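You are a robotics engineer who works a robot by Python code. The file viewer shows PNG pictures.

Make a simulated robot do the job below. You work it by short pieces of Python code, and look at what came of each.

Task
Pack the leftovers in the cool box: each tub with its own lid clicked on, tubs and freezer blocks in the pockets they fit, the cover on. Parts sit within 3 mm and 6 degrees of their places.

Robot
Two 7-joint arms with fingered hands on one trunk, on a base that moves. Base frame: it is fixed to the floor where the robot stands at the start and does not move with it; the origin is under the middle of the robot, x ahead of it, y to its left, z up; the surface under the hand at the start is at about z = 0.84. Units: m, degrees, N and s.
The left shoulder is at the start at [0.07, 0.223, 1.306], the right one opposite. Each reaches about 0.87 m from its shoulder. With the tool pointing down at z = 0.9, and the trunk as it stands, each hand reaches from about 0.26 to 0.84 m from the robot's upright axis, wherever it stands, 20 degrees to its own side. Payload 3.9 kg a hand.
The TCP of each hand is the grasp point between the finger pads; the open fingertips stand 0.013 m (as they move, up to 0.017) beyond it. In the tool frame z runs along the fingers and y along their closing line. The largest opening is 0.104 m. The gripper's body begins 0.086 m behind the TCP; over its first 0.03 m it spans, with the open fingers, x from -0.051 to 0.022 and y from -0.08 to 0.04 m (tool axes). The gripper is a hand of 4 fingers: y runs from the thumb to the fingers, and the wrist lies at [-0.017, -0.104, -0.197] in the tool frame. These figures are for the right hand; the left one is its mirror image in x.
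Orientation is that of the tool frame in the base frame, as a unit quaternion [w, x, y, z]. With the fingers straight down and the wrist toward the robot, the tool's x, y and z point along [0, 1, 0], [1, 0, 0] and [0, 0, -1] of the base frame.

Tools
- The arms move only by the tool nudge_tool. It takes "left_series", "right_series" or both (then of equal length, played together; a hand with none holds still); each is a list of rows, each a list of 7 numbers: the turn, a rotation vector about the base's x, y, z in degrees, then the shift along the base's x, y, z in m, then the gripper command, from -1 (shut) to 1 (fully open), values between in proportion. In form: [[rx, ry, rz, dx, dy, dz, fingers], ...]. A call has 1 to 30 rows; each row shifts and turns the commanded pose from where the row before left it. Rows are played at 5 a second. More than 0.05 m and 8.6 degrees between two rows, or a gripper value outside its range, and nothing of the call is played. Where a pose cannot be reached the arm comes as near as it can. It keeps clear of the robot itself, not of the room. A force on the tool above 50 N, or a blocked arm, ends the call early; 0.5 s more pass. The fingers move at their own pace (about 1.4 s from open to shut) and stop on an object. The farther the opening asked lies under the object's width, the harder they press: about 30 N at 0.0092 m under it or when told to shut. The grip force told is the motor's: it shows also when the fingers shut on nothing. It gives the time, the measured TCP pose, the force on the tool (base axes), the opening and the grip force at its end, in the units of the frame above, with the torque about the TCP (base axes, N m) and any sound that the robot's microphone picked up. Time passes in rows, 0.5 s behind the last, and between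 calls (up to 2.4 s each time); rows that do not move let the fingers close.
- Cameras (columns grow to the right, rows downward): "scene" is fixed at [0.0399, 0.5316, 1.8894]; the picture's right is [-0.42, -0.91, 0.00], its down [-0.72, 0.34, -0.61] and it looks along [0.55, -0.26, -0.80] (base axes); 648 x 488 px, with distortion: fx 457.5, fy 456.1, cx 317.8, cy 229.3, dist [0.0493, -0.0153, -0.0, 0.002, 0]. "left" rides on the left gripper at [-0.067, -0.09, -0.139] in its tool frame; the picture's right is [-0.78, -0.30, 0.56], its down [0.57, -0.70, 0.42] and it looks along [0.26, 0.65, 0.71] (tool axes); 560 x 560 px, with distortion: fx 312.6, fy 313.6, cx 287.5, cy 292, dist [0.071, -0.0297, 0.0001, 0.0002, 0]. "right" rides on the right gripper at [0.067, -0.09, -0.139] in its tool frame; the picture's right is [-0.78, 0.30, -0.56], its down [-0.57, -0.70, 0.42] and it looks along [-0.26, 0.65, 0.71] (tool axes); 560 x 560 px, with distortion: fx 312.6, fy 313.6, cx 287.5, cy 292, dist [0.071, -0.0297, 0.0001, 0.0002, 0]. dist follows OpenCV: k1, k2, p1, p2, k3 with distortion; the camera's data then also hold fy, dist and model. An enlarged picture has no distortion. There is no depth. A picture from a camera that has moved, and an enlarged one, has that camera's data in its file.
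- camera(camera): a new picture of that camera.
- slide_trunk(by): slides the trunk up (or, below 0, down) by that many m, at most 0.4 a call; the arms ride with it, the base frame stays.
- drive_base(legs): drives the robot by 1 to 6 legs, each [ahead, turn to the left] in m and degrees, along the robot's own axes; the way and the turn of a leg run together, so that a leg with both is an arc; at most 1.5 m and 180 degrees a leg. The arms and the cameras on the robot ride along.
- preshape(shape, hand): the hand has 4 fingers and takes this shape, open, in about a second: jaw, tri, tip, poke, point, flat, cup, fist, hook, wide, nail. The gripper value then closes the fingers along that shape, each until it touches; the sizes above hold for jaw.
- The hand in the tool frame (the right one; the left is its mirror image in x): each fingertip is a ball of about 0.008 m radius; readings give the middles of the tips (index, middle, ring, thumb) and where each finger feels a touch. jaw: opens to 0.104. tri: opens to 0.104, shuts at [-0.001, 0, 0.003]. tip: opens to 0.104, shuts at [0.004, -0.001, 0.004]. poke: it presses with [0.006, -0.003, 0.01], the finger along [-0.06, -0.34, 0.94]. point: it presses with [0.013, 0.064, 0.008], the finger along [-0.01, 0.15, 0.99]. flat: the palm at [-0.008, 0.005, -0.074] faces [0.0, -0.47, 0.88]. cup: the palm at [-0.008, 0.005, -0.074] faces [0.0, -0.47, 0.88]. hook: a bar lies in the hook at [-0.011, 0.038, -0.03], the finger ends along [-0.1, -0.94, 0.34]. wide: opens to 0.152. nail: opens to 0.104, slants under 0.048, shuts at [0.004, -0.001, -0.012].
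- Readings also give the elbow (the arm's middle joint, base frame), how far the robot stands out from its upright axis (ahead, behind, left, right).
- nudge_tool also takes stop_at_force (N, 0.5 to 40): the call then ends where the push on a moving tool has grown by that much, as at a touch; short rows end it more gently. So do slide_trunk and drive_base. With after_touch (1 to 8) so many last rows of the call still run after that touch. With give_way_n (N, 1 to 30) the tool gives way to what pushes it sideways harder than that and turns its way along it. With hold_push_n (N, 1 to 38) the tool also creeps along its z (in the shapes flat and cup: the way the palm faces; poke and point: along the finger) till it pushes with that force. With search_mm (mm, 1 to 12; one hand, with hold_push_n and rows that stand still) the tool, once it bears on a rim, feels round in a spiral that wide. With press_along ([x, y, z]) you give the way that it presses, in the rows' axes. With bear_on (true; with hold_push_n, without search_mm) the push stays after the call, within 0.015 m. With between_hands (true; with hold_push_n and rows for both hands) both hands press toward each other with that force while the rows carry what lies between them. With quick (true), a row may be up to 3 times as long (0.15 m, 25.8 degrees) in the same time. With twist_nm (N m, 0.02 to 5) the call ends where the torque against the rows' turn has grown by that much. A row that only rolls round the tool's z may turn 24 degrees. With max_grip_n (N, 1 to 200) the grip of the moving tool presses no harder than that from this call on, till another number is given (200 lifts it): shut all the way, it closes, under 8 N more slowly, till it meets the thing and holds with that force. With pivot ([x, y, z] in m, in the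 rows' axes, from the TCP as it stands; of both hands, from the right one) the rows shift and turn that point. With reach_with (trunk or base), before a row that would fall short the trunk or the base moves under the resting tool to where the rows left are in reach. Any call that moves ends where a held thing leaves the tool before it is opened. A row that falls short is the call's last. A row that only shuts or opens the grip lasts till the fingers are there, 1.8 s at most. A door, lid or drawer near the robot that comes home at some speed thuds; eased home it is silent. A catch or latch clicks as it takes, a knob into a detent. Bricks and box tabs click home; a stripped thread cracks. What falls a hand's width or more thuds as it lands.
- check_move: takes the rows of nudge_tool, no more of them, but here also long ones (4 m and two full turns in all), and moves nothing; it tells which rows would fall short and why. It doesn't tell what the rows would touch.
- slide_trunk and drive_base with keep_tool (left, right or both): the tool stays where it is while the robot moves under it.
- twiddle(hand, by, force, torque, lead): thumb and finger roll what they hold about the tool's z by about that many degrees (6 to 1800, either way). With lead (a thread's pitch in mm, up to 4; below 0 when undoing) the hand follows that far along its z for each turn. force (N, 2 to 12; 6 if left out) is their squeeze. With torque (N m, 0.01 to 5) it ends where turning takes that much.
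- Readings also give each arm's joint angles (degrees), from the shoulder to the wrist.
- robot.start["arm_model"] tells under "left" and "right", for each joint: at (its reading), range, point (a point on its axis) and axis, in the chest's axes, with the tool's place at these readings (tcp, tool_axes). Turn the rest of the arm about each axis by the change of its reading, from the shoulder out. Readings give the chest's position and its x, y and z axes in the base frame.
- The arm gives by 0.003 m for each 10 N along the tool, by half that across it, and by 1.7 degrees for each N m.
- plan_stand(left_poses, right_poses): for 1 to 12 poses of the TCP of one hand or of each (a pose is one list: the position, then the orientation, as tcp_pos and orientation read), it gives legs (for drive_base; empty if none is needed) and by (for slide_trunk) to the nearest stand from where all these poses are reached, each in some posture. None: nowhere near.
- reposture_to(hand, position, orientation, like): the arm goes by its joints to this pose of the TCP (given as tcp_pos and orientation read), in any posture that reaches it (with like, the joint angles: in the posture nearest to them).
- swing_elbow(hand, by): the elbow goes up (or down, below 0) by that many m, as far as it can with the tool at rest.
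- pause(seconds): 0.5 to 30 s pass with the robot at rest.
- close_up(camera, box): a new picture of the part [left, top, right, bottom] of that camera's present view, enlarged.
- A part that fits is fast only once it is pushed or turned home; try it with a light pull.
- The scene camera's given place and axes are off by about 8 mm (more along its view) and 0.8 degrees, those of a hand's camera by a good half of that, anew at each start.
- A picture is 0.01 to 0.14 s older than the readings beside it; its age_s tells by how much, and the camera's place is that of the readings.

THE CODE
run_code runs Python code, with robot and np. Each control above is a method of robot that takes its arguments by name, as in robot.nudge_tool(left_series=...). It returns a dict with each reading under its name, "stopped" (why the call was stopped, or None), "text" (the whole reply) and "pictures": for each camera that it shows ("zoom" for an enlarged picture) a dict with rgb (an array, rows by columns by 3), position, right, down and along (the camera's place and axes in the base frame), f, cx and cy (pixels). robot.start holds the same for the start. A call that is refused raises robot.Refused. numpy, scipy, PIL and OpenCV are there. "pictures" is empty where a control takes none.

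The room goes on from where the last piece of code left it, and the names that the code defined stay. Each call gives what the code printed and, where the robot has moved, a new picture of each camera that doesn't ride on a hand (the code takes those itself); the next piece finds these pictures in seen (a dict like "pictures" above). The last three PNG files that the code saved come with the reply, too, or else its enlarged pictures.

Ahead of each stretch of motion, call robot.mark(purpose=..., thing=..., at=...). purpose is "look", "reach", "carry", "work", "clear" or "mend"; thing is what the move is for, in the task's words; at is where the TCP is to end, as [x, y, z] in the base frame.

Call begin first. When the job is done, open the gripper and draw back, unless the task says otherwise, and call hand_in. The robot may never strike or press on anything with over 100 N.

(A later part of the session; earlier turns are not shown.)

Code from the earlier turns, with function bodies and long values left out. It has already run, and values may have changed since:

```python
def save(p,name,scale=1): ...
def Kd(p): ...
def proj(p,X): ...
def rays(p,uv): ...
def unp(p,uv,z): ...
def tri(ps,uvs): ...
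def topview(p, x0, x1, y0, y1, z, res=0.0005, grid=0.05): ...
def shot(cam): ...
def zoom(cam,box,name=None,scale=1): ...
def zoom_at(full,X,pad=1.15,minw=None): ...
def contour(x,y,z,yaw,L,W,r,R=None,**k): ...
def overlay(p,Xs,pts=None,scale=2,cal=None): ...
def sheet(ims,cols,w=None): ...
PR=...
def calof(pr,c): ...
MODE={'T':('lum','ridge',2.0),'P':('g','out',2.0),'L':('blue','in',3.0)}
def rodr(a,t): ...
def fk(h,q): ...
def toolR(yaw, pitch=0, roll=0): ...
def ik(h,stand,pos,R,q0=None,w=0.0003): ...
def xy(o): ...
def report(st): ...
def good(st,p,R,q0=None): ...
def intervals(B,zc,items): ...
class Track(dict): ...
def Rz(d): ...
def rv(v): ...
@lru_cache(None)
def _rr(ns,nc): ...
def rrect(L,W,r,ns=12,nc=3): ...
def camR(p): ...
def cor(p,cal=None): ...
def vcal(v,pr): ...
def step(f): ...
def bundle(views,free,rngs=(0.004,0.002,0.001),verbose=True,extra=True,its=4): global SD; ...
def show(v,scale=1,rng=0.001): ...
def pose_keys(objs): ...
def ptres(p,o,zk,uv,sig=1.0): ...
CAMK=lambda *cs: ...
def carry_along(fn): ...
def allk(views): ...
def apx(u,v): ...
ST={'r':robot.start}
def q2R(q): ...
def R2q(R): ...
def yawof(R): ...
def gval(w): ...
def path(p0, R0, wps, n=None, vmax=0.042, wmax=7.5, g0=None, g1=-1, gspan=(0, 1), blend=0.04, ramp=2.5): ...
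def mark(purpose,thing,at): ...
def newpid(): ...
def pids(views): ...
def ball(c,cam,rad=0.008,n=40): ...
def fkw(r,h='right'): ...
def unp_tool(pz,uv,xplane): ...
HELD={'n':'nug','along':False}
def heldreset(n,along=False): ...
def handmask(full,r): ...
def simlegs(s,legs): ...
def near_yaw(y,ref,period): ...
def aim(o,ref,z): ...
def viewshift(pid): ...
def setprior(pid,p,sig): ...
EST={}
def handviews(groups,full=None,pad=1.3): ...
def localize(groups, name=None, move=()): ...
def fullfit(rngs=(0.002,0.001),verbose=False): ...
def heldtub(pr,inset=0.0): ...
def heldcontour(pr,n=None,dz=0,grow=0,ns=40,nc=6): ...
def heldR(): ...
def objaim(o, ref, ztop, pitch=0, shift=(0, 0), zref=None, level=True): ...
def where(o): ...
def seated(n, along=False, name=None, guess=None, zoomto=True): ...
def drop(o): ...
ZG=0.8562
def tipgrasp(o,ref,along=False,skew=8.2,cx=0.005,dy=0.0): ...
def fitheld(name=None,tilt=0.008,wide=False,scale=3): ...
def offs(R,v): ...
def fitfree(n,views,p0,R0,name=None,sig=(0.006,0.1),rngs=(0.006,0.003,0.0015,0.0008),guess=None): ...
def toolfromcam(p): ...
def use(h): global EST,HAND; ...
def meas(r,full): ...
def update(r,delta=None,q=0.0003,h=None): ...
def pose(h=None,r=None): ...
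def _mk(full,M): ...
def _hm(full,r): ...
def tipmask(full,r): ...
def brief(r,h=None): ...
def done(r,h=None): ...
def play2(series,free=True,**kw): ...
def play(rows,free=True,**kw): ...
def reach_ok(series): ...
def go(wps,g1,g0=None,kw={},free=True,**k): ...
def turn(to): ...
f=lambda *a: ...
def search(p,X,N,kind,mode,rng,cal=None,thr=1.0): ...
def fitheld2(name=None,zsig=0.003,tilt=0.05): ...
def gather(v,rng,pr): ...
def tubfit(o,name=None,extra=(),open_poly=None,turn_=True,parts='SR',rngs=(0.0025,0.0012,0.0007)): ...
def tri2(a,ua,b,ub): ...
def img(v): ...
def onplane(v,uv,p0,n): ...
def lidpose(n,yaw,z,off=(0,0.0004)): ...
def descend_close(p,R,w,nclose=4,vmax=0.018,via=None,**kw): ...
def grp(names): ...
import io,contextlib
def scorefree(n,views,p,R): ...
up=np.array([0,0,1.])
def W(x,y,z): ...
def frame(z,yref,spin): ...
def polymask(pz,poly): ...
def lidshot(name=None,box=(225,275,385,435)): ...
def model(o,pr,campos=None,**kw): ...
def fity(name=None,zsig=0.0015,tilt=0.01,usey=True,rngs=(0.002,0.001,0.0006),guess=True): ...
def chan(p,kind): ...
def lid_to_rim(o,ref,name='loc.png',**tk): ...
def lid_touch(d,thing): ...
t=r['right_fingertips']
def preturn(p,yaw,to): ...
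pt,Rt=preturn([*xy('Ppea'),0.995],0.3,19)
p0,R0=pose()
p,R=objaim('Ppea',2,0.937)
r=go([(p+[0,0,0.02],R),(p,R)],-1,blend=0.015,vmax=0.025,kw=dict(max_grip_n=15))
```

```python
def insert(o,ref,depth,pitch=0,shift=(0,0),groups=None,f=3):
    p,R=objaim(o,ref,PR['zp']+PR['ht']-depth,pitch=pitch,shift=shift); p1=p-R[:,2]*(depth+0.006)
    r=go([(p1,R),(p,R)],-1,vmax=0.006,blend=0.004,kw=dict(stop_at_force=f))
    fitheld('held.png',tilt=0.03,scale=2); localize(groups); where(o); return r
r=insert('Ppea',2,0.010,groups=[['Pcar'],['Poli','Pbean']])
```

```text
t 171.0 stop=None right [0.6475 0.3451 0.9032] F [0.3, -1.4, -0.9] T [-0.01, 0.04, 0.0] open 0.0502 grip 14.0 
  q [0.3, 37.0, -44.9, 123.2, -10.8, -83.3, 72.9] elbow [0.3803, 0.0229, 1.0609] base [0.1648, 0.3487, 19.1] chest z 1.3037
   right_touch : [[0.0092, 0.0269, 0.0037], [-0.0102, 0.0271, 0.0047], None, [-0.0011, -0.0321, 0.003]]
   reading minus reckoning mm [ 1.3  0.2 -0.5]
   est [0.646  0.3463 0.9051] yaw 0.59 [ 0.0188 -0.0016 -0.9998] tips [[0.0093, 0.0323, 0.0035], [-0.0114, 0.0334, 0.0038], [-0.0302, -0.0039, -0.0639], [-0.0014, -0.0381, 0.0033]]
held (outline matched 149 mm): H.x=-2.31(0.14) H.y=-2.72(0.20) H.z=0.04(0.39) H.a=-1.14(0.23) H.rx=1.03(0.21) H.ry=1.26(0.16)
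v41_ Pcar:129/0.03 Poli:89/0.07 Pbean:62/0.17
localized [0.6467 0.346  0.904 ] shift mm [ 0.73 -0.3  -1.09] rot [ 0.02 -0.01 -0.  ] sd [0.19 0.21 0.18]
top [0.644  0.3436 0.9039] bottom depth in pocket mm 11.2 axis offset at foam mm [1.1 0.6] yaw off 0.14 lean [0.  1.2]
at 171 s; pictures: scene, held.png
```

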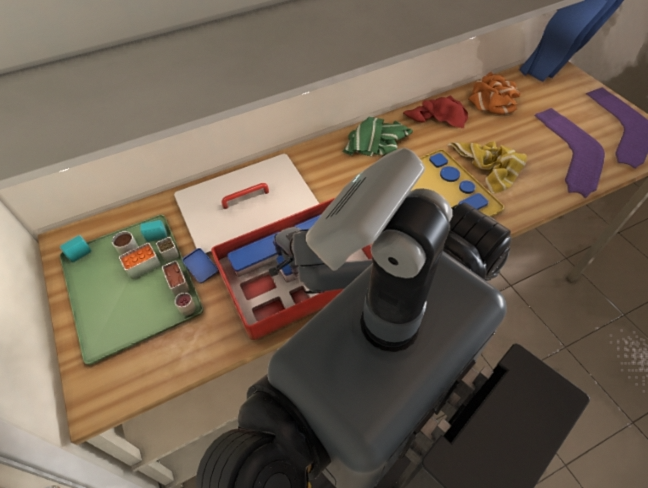

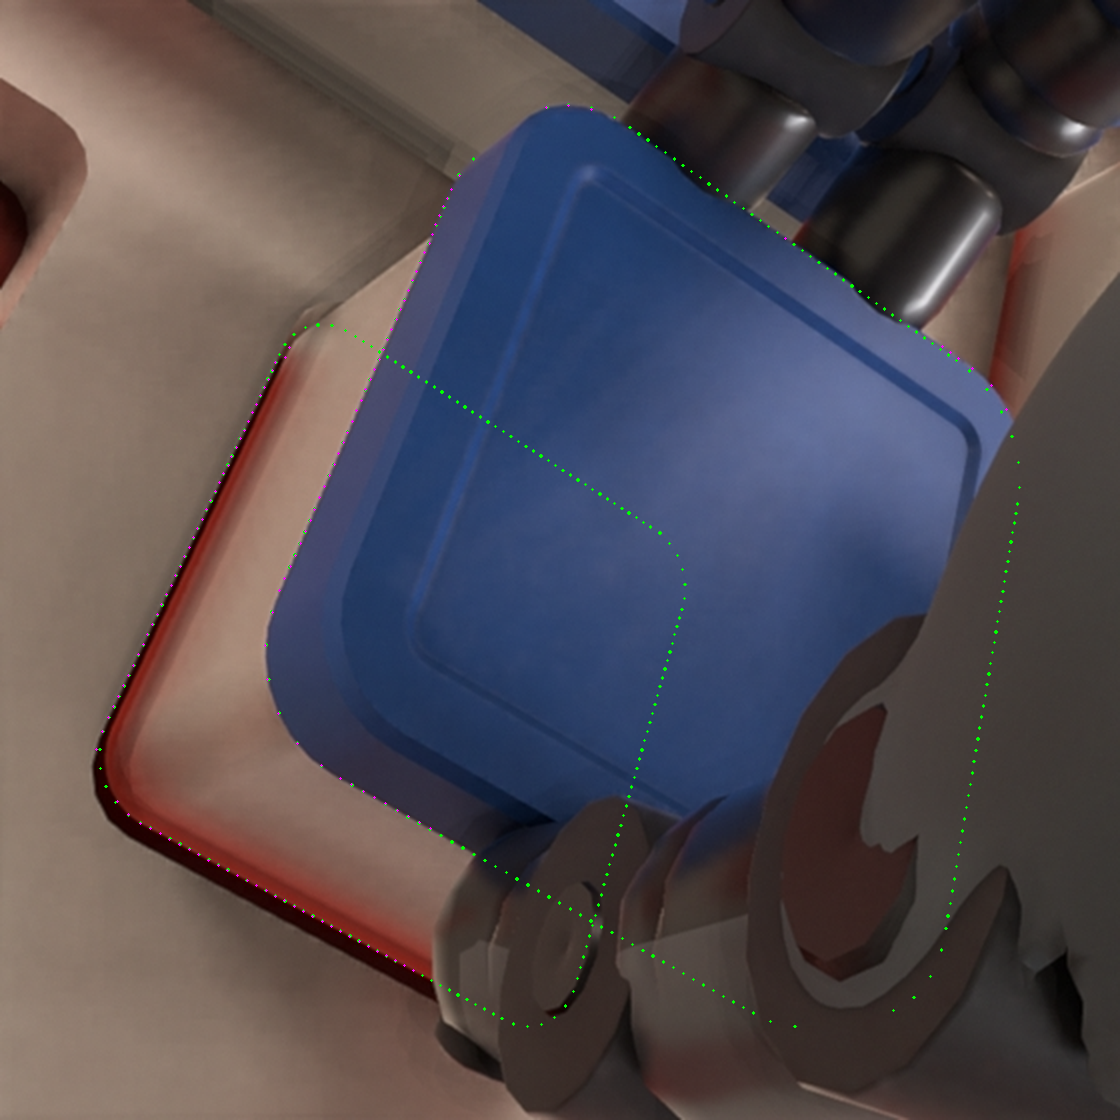

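```python
def release(n,w,groups,thing,name='seat.png'):
    mark('clear',thing,EST['p']+[0,0,0.05])
    r=play([[0,0,0,0,0,0,gval(w)]]*2); HELD.update(n=None,tub=False)
    localize(groups); seated(n,name=name); return r
r=release('pea',0.060,[['Pcar'],['Poli','Pbean']],'pea tub')
```

```text
t 172.3 stop=None right [0.6462 0.3447 0.9043] F [0.3, -0.5, 0.7] T [-0.01, 0.03, -0.02] open 0.06 grip 0.1 
  q [0.3, 37.0, -44.9, 123.3, -10.7, -83.3, 72.9] elbow [0.3803, 0.0229, 1.0609] base [0.1648, 0.3487, 19.1] chest z 1.3037
   right_mean force : [-0.46, -0.04, -0.44]
   right_touch : [[0.0103, 0.0431, 0.0081], None, None, None]
   reading minus reckoning mm [0.3 0.  1.3]
   est [0.6468 0.346  0.9044] yaw 0.63 [ 0.0201 -0.0014 -0.9998] tips [[0.0101, 0.0371, 0.004], [-0.0113, 0.0371, 0.0033], [-0.0303, -0.0055, -0.0577], [-0.0016, -0.0393, 0.0028]]
v42_ Pcar:128/0.04 Poli:89/0.08 Pbean:62/0.18
localized [0.6466 0.3461 0.9048] shift mm [-0.16  0.1   0.4 ] rot [ 0.02 -0.02 -0.02] sd [0.19 0.21 0.18]
right H:113/0.01
pea lid off its seat (x: left, y: far, z: down; mm, deg): x=1.8(0.6) y=0.4(0.8) z=0.6(1.8) a=0.1(0.5) rx=0.6(1.6) ry=-0.2(0.7)
at 172 s; pictures: scene, seat.png
```

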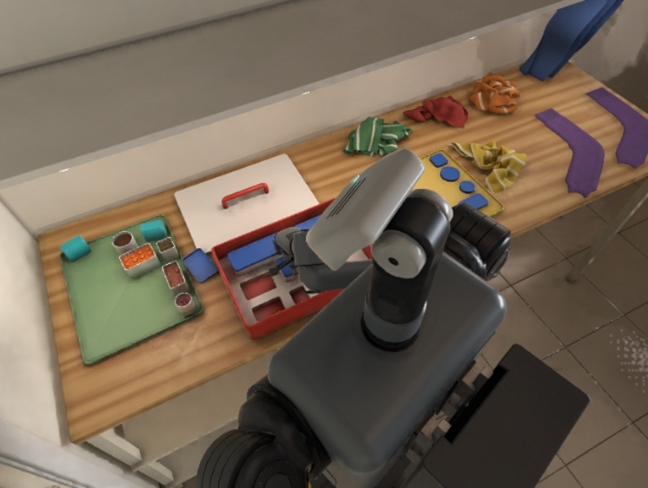

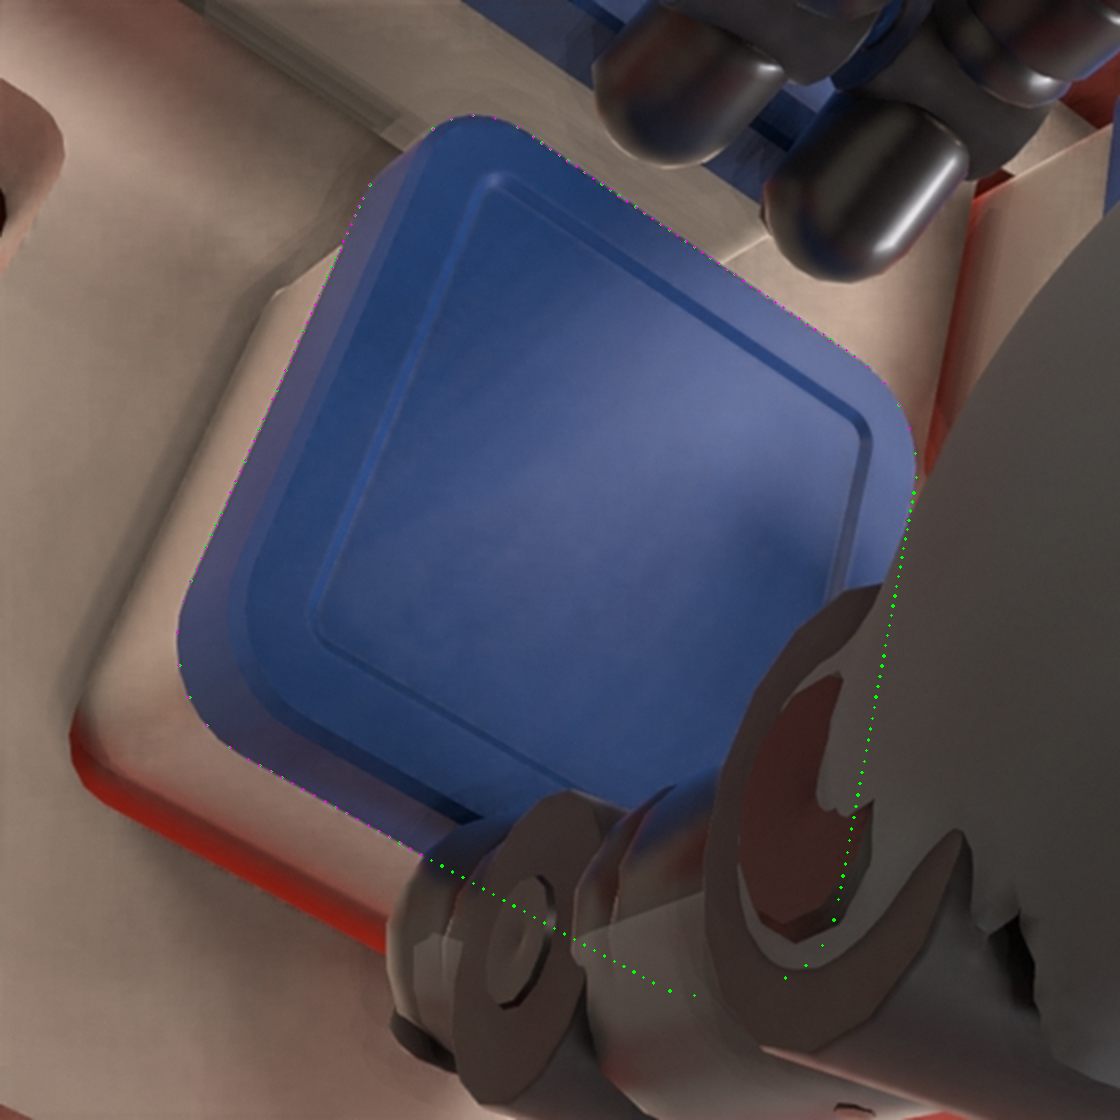

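```python
ph,Rh=lidpose('bean',PR['Lbean.a']-90,0.900,off=(-0.009,0.0))
mark('reach','lid of the bean tub',[ph[0],ph[1],ZG])
p,R=pose()
r=go([(p+[-0.003,0,0.05],R),(np.array([0.635,0.08,0.96]),toolR(2)),(ph+[0,0.02,0.03],Rh),(ph,Rh)],gval(0.052),g0=gval(0.060),gspan=(0.3,0.7),blend=0.025)
MODE['L']=('R','out',2.0)
vs=localize([['Lbean'],['Lrs']],'loc.png')
```

```text
t 176.4 stop=None right [ 0.6268 -0.2214  0.9001] F [0.0, 0.4, -0.5] T [0.02, 0.01, 0.01] open 0.0524 grip 0.0 
  q [-44.8, 47.8, 35.3, 95.6, 75.7, -45.6, -21.6] elbow [0.2178, -0.092, 1.181] base [0.1648, 0.3487, 19.1] chest z 1.3051
   reading minus reckoning mm [-1.  -1.2  1.4]
   est [ 0.6272 -0.22    0.9013] yaw 3.31 [-0.0027 -0.0008 -1.    ] tips [[0.01, 0.0332, 0.0044], [-0.0112, 0.0347, 0.0041], [-0.0305, -0.0072, -0.0537], [-0.0007, -0.0348, 0.0034]]
v43_ Lbean:84/0.05 Lrs:58/0.04
localized [ 0.6269 -0.2202  0.9009] shift mm [-0.28 -0.22 -0.39] rot [ 0. -0. -0.] sd [0.27 0.26 0.46]
at 176 s; pictures: scene, loc.png
```

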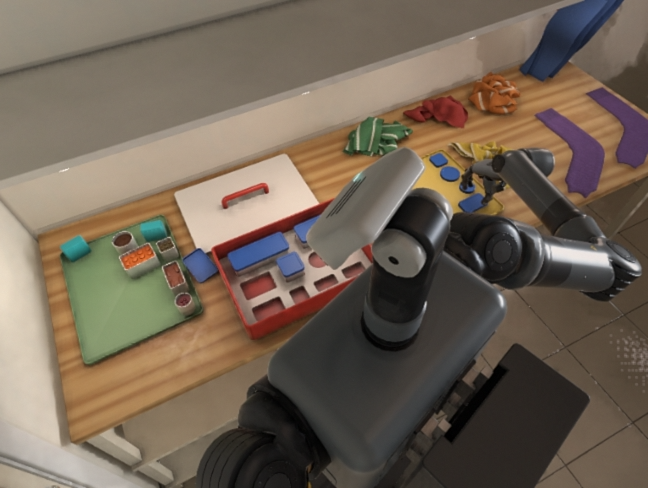

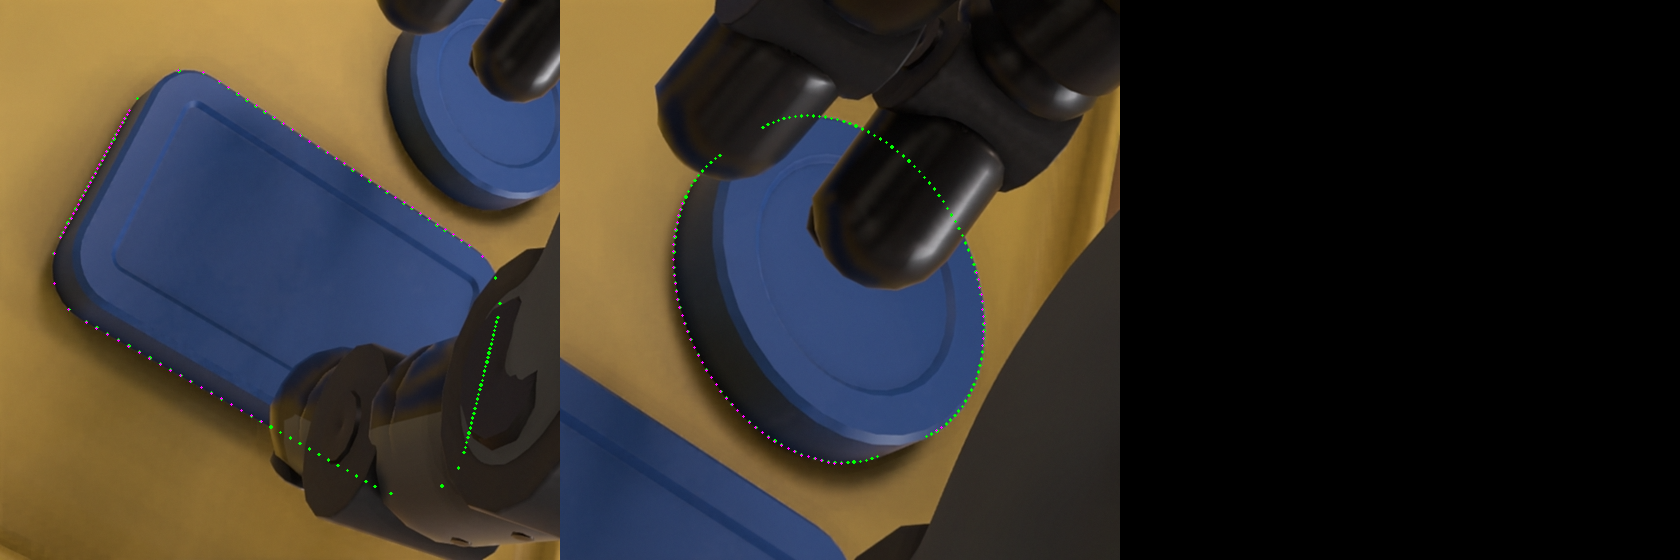

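```python
def lid_pick(n,yaw,off,w,groups,grip=6):
    p,R=lidpose(n,yaw,0.8568,off=off)
    r=go([(p+[0,0,0.016],R)],gval(w),vmax=0.018,ramp=1.5)
    localize(groups); d=p+[0,0,0.016]-EST['p']; print('to go',(d*1000).round(1))
    rows=[[0,0,0,d[0],d[1],-0.002,gval(w)],[0,0,0,0,0,-0.006+d[2],gval(w)],[0,0,0,0,0,-0.005,gval(w)],[0,0,0,0,0,-0.003,gval(w)],[0,0,0,0,0,0,gval(w)]]+[[0,0,0,0,0,0,-1]]*4
    r=play(rows,max_grip_n=grip)
    heldreset(n); HELD.update(tub=False,z=0.0025); PR['H.z']=0.0025; PR['H.x']=off[0]
    fity('held.png'); return r
r=lid_pick('bean',PR['Lbean.a']-90,(-0.009,0.0),0.052,[['Lbean'],['Lrs']])
```

```text
t 177.6 stop=None right [ 0.6293 -0.2191  0.8729] F [0.9, -1.0, -0.1] T [0.0, 0.0, 0.03] open 0.0524 grip 0.0 
  q [-42.2, 46.5, 32.1, 92.7, 74.5, -43.1, -23.4] elbow [0.2241, -0.0813, 1.1665] base [0.1648, 0.3487, 19.1] chest z 1.3051
   reading minus reckoning mm [1.2 1.7 1.1]
   est [ 0.6286 -0.2183  0.8732] yaw 3.24 [ 0.0073 -0.0014 -1.    ] tips [[0.01, 0.0332, 0.0044], [-0.0112, 0.0347, 0.0041], [-0.0305, -0.0072, -0.0537], [-0.0007, -0.0348, 0.0034]]
v44_ Lbean:74/0.04 Lrs:23/0.06
localized [ 0.6288 -0.2176  0.8738] shift mm [0.24 0.65 0.57] rot [-0. -0. -0.] sd [0.25 0.25 0.63]
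to go [-0.7 -1.2 -1. ]
t 180.0 stop=None right [ 0.6277 -0.2207  0.8579] F [-0.9, 0.0, 5.1] T [0.03, 0.13, 0.01] open 0.0426 grip 5.9 
  q [-40.4, 46.1, 30.5, 89.8, 74.9, -42.1, -25.6] elbow [0.2282, -0.0808, 1.1596] base [0.1647, 0.3487, 19.1] chest z 1.3043
   right_mean force : [-0.3, -0.08, 3.44]
   right_touch : [[0.0095, 0.0225, 0.0052], [-0.0115, 0.0209, 0.0041], None, [0.0022, -0.0303, 0.0063]]
   reading minus reckoning mm [-0.3 -0.5  1.6]
   est [ 0.628  -0.219   0.8573] yaw 3.28 [ 0.0019 -0.0033 -1.    ] tips [[0.0086, 0.0271, 0.0046], [-0.0108, 0.0265, 0.0037], [-0.0306, -0.007, -0.0573], [-0.0003, -0.0316, 0.0028]]
right Y:74/0.01
tips middle y -2.40  H.x=-7.81(0.17) H.y=-2.44(0.34) H.z=2.54(0.60) H.a=0.71(0.39) H.rx=0.02(0.50) H.ry=0.08(0.48)
at 180 s; pictures: scene, held.png
```

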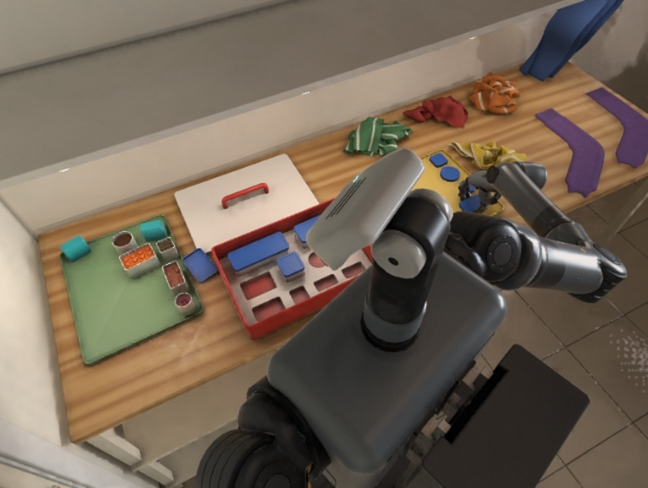

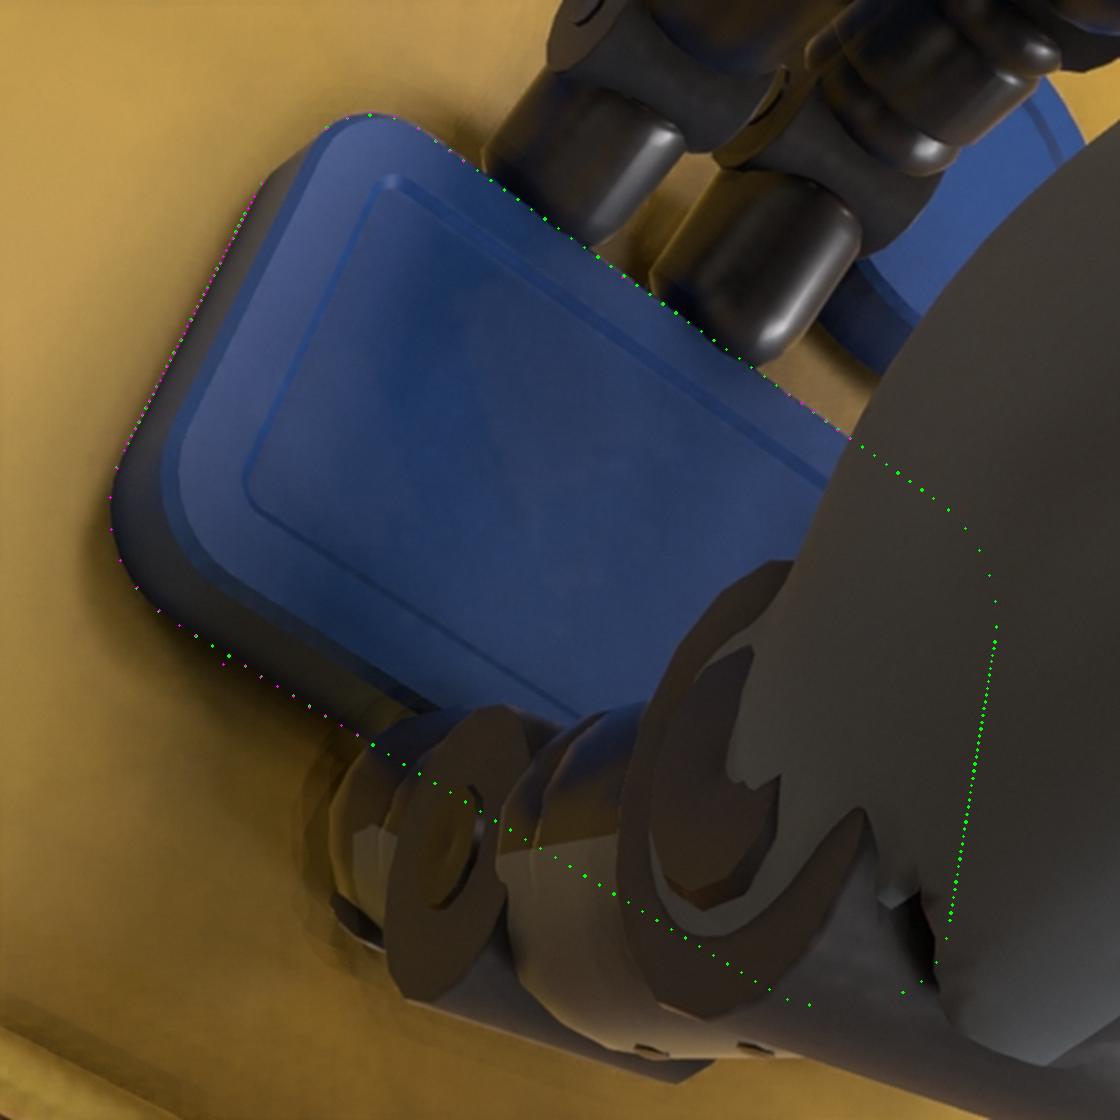

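```python
PR['Tbean.a']=2.3; PR['Tbean.y']=0.6235
p,R=objaim('Tbean',92,0.938,zref=PR['zt'],level=False); hov=p+R@[-0.004,0.003,0]
mark('carry','lid of the bean tub',[p[0],p[1],0.901])
p0,R0=pose(); w1=[(p0+[0,0.003,0.03],R0),(np.array([0.655,0.03,0.90]),toolR(25))]
w2=[(np.array([0.67,0.07,0.955]),toolR(30)),(np.array([0.70,0.33,0.955]),toolR(60)),(np.r_[hov[:2]+[-0.005,-0.05],0.955],R),(hov,R)]
rows,_=path(p0,R0,w1+w2,g1=-1,vmax=0.048); print(len(rows),reach_ok({'right':rows}))
h0={k:PR[k] for k in PR if k.startswith('H.')}
r=go(w1,-1,vmax=0.032,blend=0.015,free=False)
HELD['z']=PR['H.z']; v=fity('held.png'); print({k:round((PR[k]-h0[k])*(1000 if k[2] in 'xyz' else 1),3) for k in h0})
```

```text
22 True
t 182.8 stop=None right [0.6538 0.0317 0.8988] F [0.3, 0.2, -0.1] T [-0.02, -0.02, 0.0] open 0.0415 grip 6.5 
  q [-40.6, 43.9, 15.3, 123.5, 50.6, -48.2, -5.1] elbow [0.2213, -0.0718, 1.1474] base [0.1648, 0.3487, 19.1] chest z 1.3043
   right_touch : [[0.0092, 0.0207, 0.0044], [-0.0111, 0.0205, 0.0024], None, [0.0005, -0.0253, 0.0033]]
   est [0.6543 0.033  0.8996] yaw 24.79 [-0.0001  0.0043 -1.    ] tips [[0.0086, 0.0271, 0.0046], [-0.0108, 0.0265, 0.0037], [-0.0295, -0.0049, -0.0645], [-0.0003, -0.0316, 0.0028]]
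right Y:75/0.03
tips middle y -2.40  H.x=-7.85(0.17) H.y=-2.29(0.34) H.z=2.85(0.60) H.a=0.75(0.39) H.rx=0.06(0.50) H.ry=-0.20(0.48)
{'H.x': -0.037, 'H.y': 0.146, 'H.z': 0.318, 'H.a': 0.038, 'H.rx': 0.001, 'H.ry': -0.005}
at 183 s; pictures: scene, held.png
```

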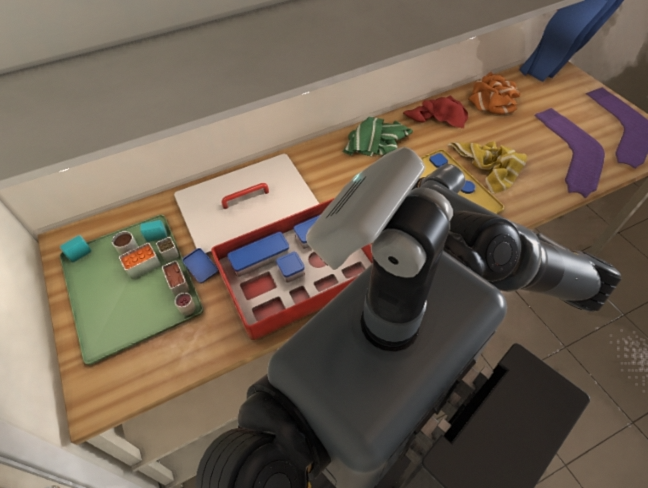

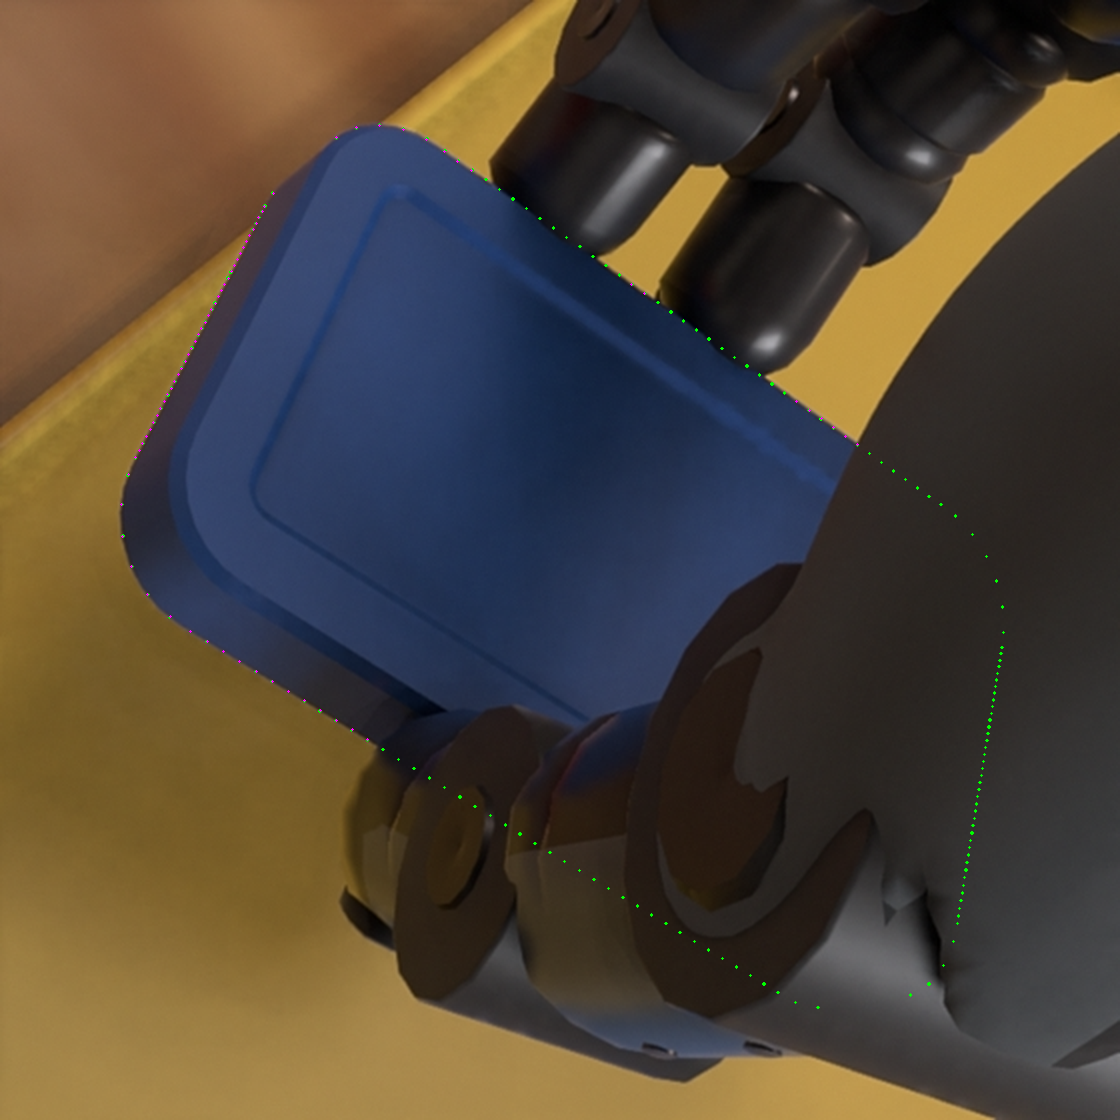

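```python
p,R=objaim('Tbean',92,0.938,zref=PR['zt'],level=False); hov=p+R@[-0.004,0.003,0]
w2=[(np.array([0.67,0.07,0.955]),toolR(30)),(np.array([0.70,0.33,0.955]),toolR(60)),(np.r_[hov[:2]+[-0.005,-0.05],0.955],R),(hov,R)]
r=go(w2,-1,blend=0.035,vmax=0.04)
vs=tubfit('Tbean','loc.png',parts='SRU',rngs=(0.004,0.002,0.001,0.0007))
HELD['z']=0.0026; v=fitheld('held.png',scale=2)
```

```text
t 184.4 stop=stopped in row 6 (right hand): the held thing left the tool; the commanded pose is now the measured one right [0.6743 0.1222 0.953 ] F [-0.3, -0.5, -0.9] T [-0.01, 0.0, 0.03] open 0.024 grip 0.1 
  q [-31.6, 51.8, 10.1, 131.0, 51.7, -56.1, -0.7] elbow [0.2763, -0.0881, 1.1504] base [0.1648, 0.3487, 19.1] chest z 1.3056
   est [0.6745 0.1241 0.9539] yaw 36.77 [ 0.0005 -0.0026 -1.    ] tips [[0.008, 0.0191, 0.0024], [-0.0111, 0.0179, 0.0036], [-0.03, -0.0069, -0.0549], [-0.0005, -0.0222, 0.0025]]
localized [0.6745 0.1241 0.9539] shift mm [0. 0. 0.] rot [0. 0. 0.] sd [1.5 1.5 1.5] turn 0.00
held (outline matched 6 mm): H.x=-7.46(18.85) H.y=-10.05(5.42) H.z=2.60(0.50) H.a=17.43(1.81) H.rx=-0.00(0.46) H.ry=0.00(0.46)
at 185 s; pictures: scene, loc.png, held.png
```

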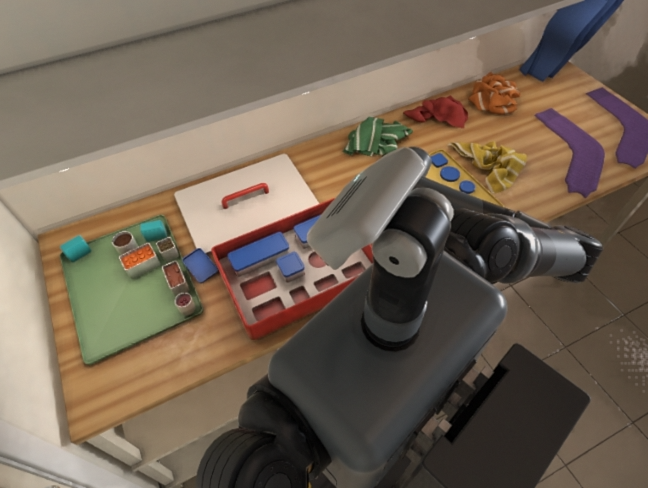

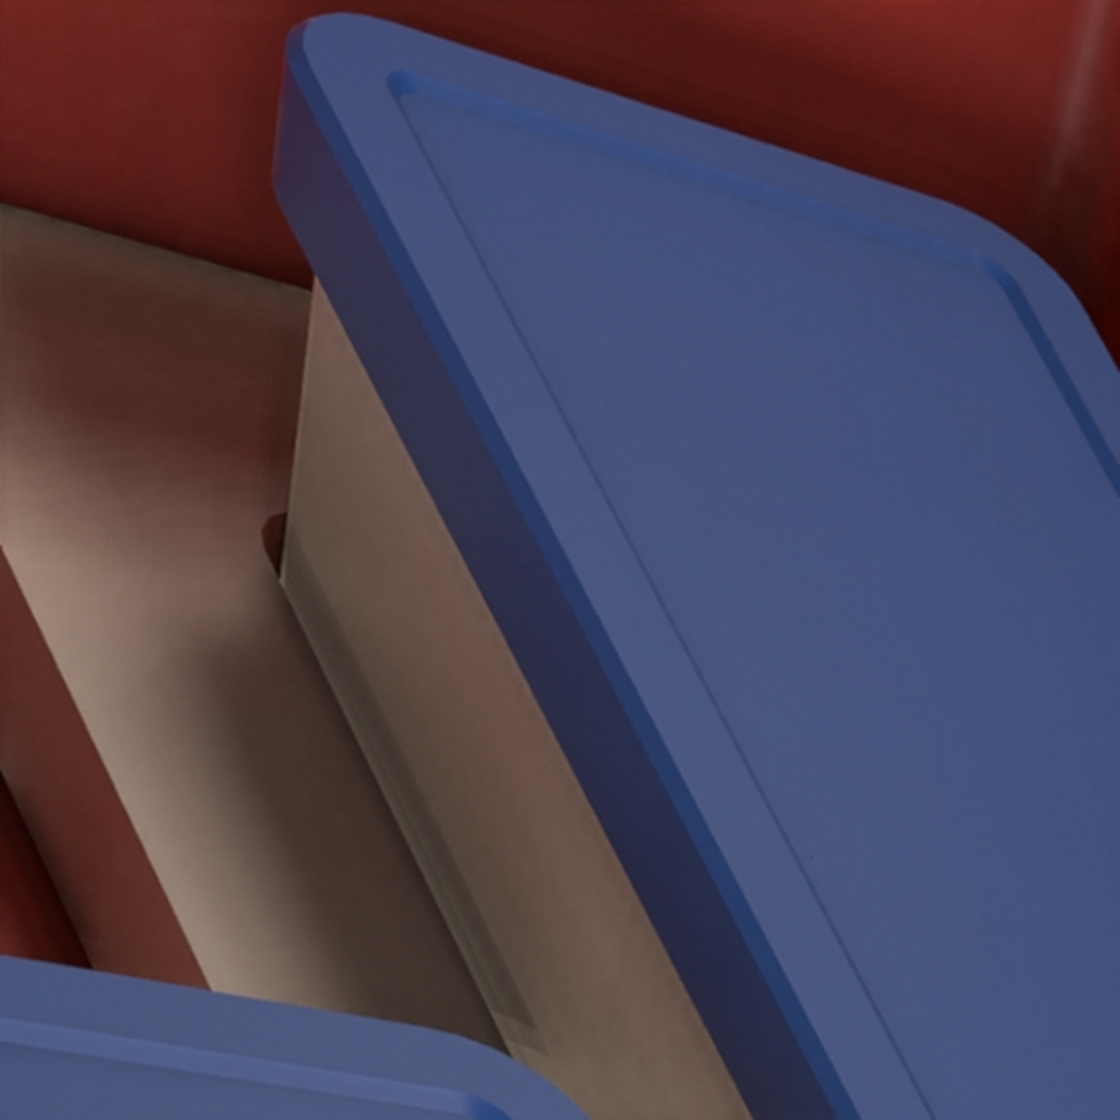

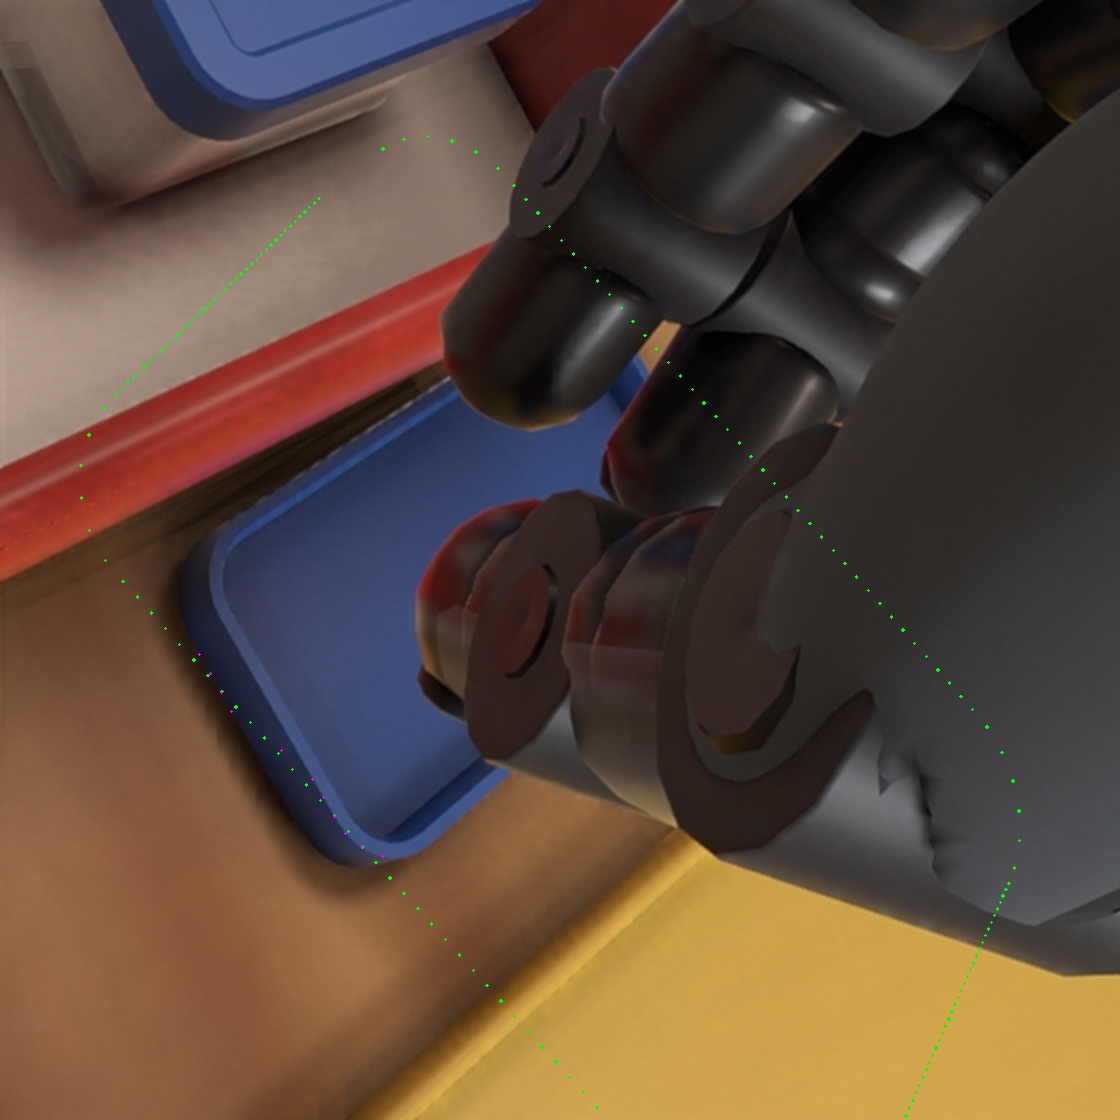

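```python
HELD['n']=None
vs=localize([['Prs','Prnd'],['Pb2'],['Bin']]); pidB=vs[0]['pid']
X=np.array([[x,y,0.85] for x in(0.64,0.76) for y in(0.06,0.15)])
zb_=zoom_at(EST['full'],X,1.1); save(zb_,'h.png',2); save(EST['full'],'f.png',2)
```

```text
v46_ Prs:132/0.05 Prnd:132/0.11 Pb2:85/0.07 Bin:24/0.18
localized [0.6747 0.124  0.9542] shift mm [ 0.21 -0.08  0.27] rot [ 0.03 -0.03 -0.03] sd [0.25 0.22 0.24]
at 185 s; pictures: h.png, f.png
```

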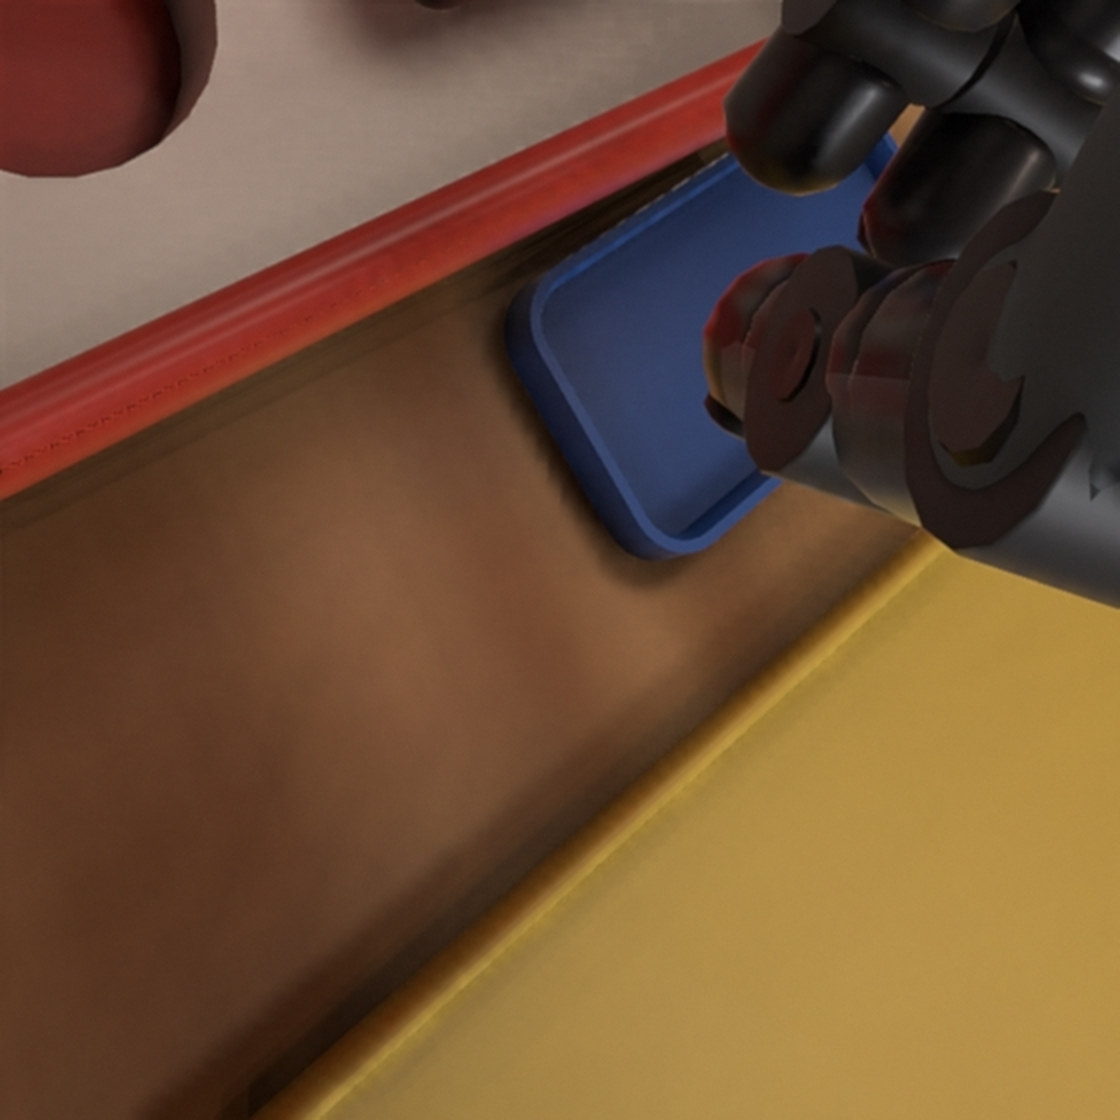

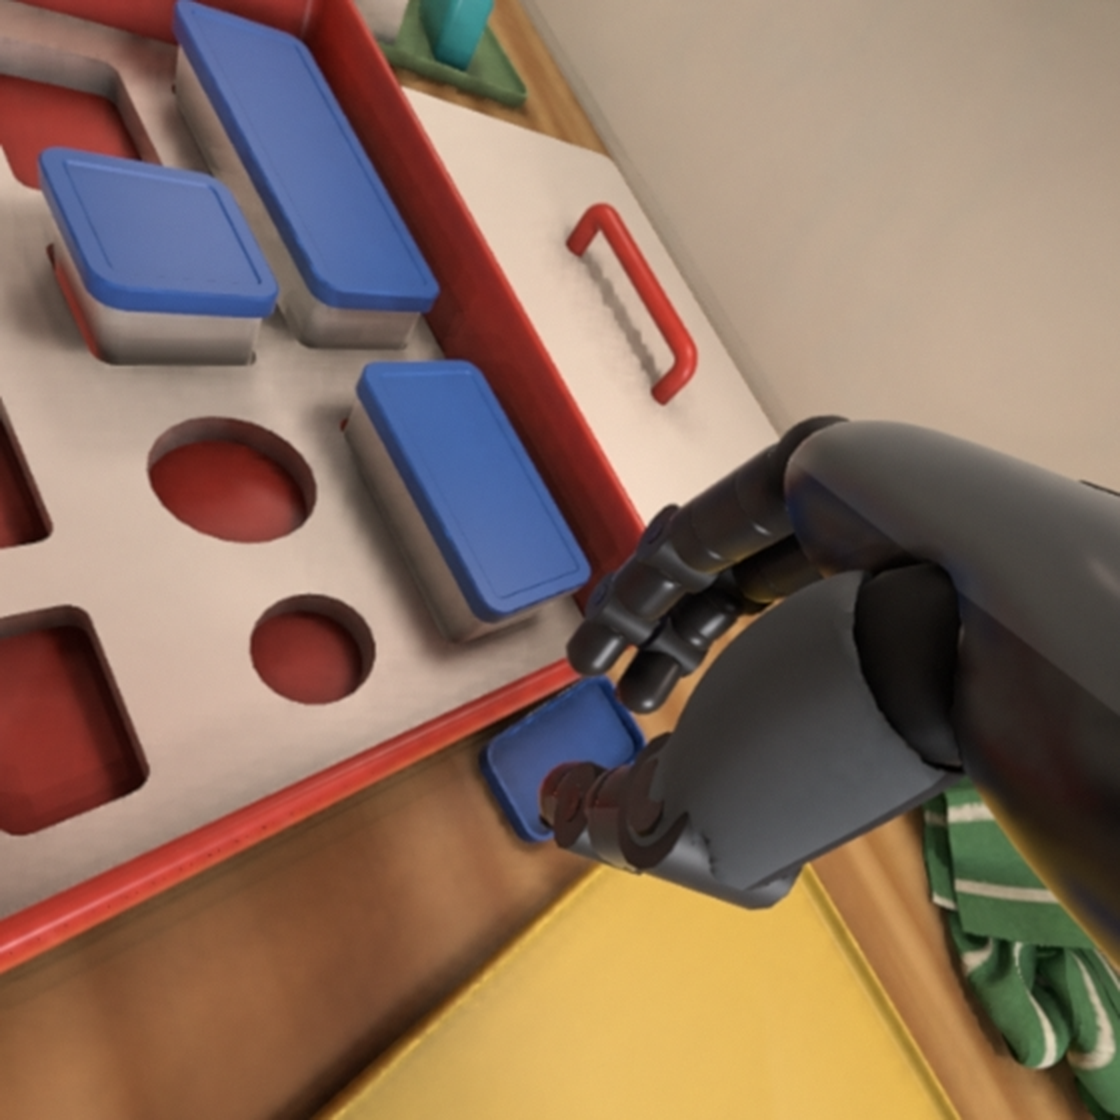

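```python
vb=dict(p=zb_,pid=pidB); fb=dict(p=EST['full'],pid=pidB)
print('lid corners',onplane(vb,[(535,295),(672,552)],np.array([0,0,0.8507]),up),onplane(fb,[(600,680),(645,738)],np.array([0,0,0.8507]),up))
print('left rim top',onplane(vb,[(300,1112),(600,850),(920,548)],np.array([0,0,0.852]),up))
print('far rim top',onplane(fb,[(812,880),(870,975),(945,1110)],np.array([0,0,0.852]),up))
c=onplane(vb,[(535,295),(672,552)],np.array([0,0,0.8507]),up).mean(0)
X=np.array([[x,y,0.85] for x in(0.72,0.83) for y in(0.07,0.15)]); zb2=zoom_at(EST['full'],X,1.1)
views=[dict(p=zb2,objs=['H'],pid=pidB,w=2,mask=_hm(EST['full'],ST['r']))]; res=[]
for yaw in (-12,-6,0,6):
    Rg=Rz(yaw); pg=c+Rg@[0.038,0,-0.0097]
    with contextlib.redirect_stdout(io.StringIO()): a,b=fitfree('bean',views,pg,Rg,sig=(0.0005,0.005),rngs=(0.004,0.002,0.001,0.0007))
    res.append((scorefree('bean',views,a,b),a,b)); print(yaw,round(res[-1][0],3),a,np.degrees(np.arctan2(b[1,0],b[0,0])))
_,pf,Rf=max(res,key=lambda t:t[0]); pf,Rf=fitfree('bean',views,pf,Rf,'fit.png',sig=(0.0005,0.005),rngs=(0.001,0.0007))
for sx in(1,-1):
    for sy in (1,-1): print(sx,sy,pf+Rf@[sx*0.04065,sy*0.0231,0.0097])
print('box outer corner',np.r_[PR['box.x'],PR['box.y'],0]+Rz(PR['pyaw'])@[-PR['Li']/2-PR['tw'],-PR['Wi']/2-PR['tw'],0],'cover corner',np.r_[xy('C'),0]+Rz(PR['C.a'])@[-PR['Lc']/2,PR['Wc']/2,0])
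```

```text
lid corners [[0.7001 0.1336 0.8507]
 [0.703  0.0918 0.8507]] [[0.7708 0.1377 0.8507]
 [0.7802 0.1029 0.8507]]
left rim top [[0.6288 0.0634 0.852 ]
 [0.674  0.0656 0.852 ]
 [0.7429 0.0715 0.852 ]]
far rim top [[ 0.8386 -0.0001  0.852 ]
 [ 0.843  -0.0507  0.852 ]
 [ 0.8441 -0.1152  0.852 ]]
-12 0.02 [0.7403 0.1077 0.841 ] -9.728404876897978
-6 0.014 [0.7407 0.1085 0.841 ] -8.465944700526876
0 0.03 [0.7388 0.1162 0.841 ] 6.14073013002822
6 0.03 [0.7388 0.1162 0.841 ] 6.184494313579205
v46_ H:35/0.01
sd [np.float64(0.31), np.float64(0.52), np.float64(0.5), np.float64(0.85), np.float64(0.29), np.float64(0.29)]
1 1 [0.7767 0.1435 0.8507]
1 -1 [0.7817 0.0976 0.8507]
-1 1 [0.6959 0.1348 0.8507]
-1 -1 [0.7009 0.0888 0.8507]
box outer corner [0.7779 0.1443 0.    ] cover corner [0.8083 0.1769 0.    ]
at 185 s; pictures: fit.png
```

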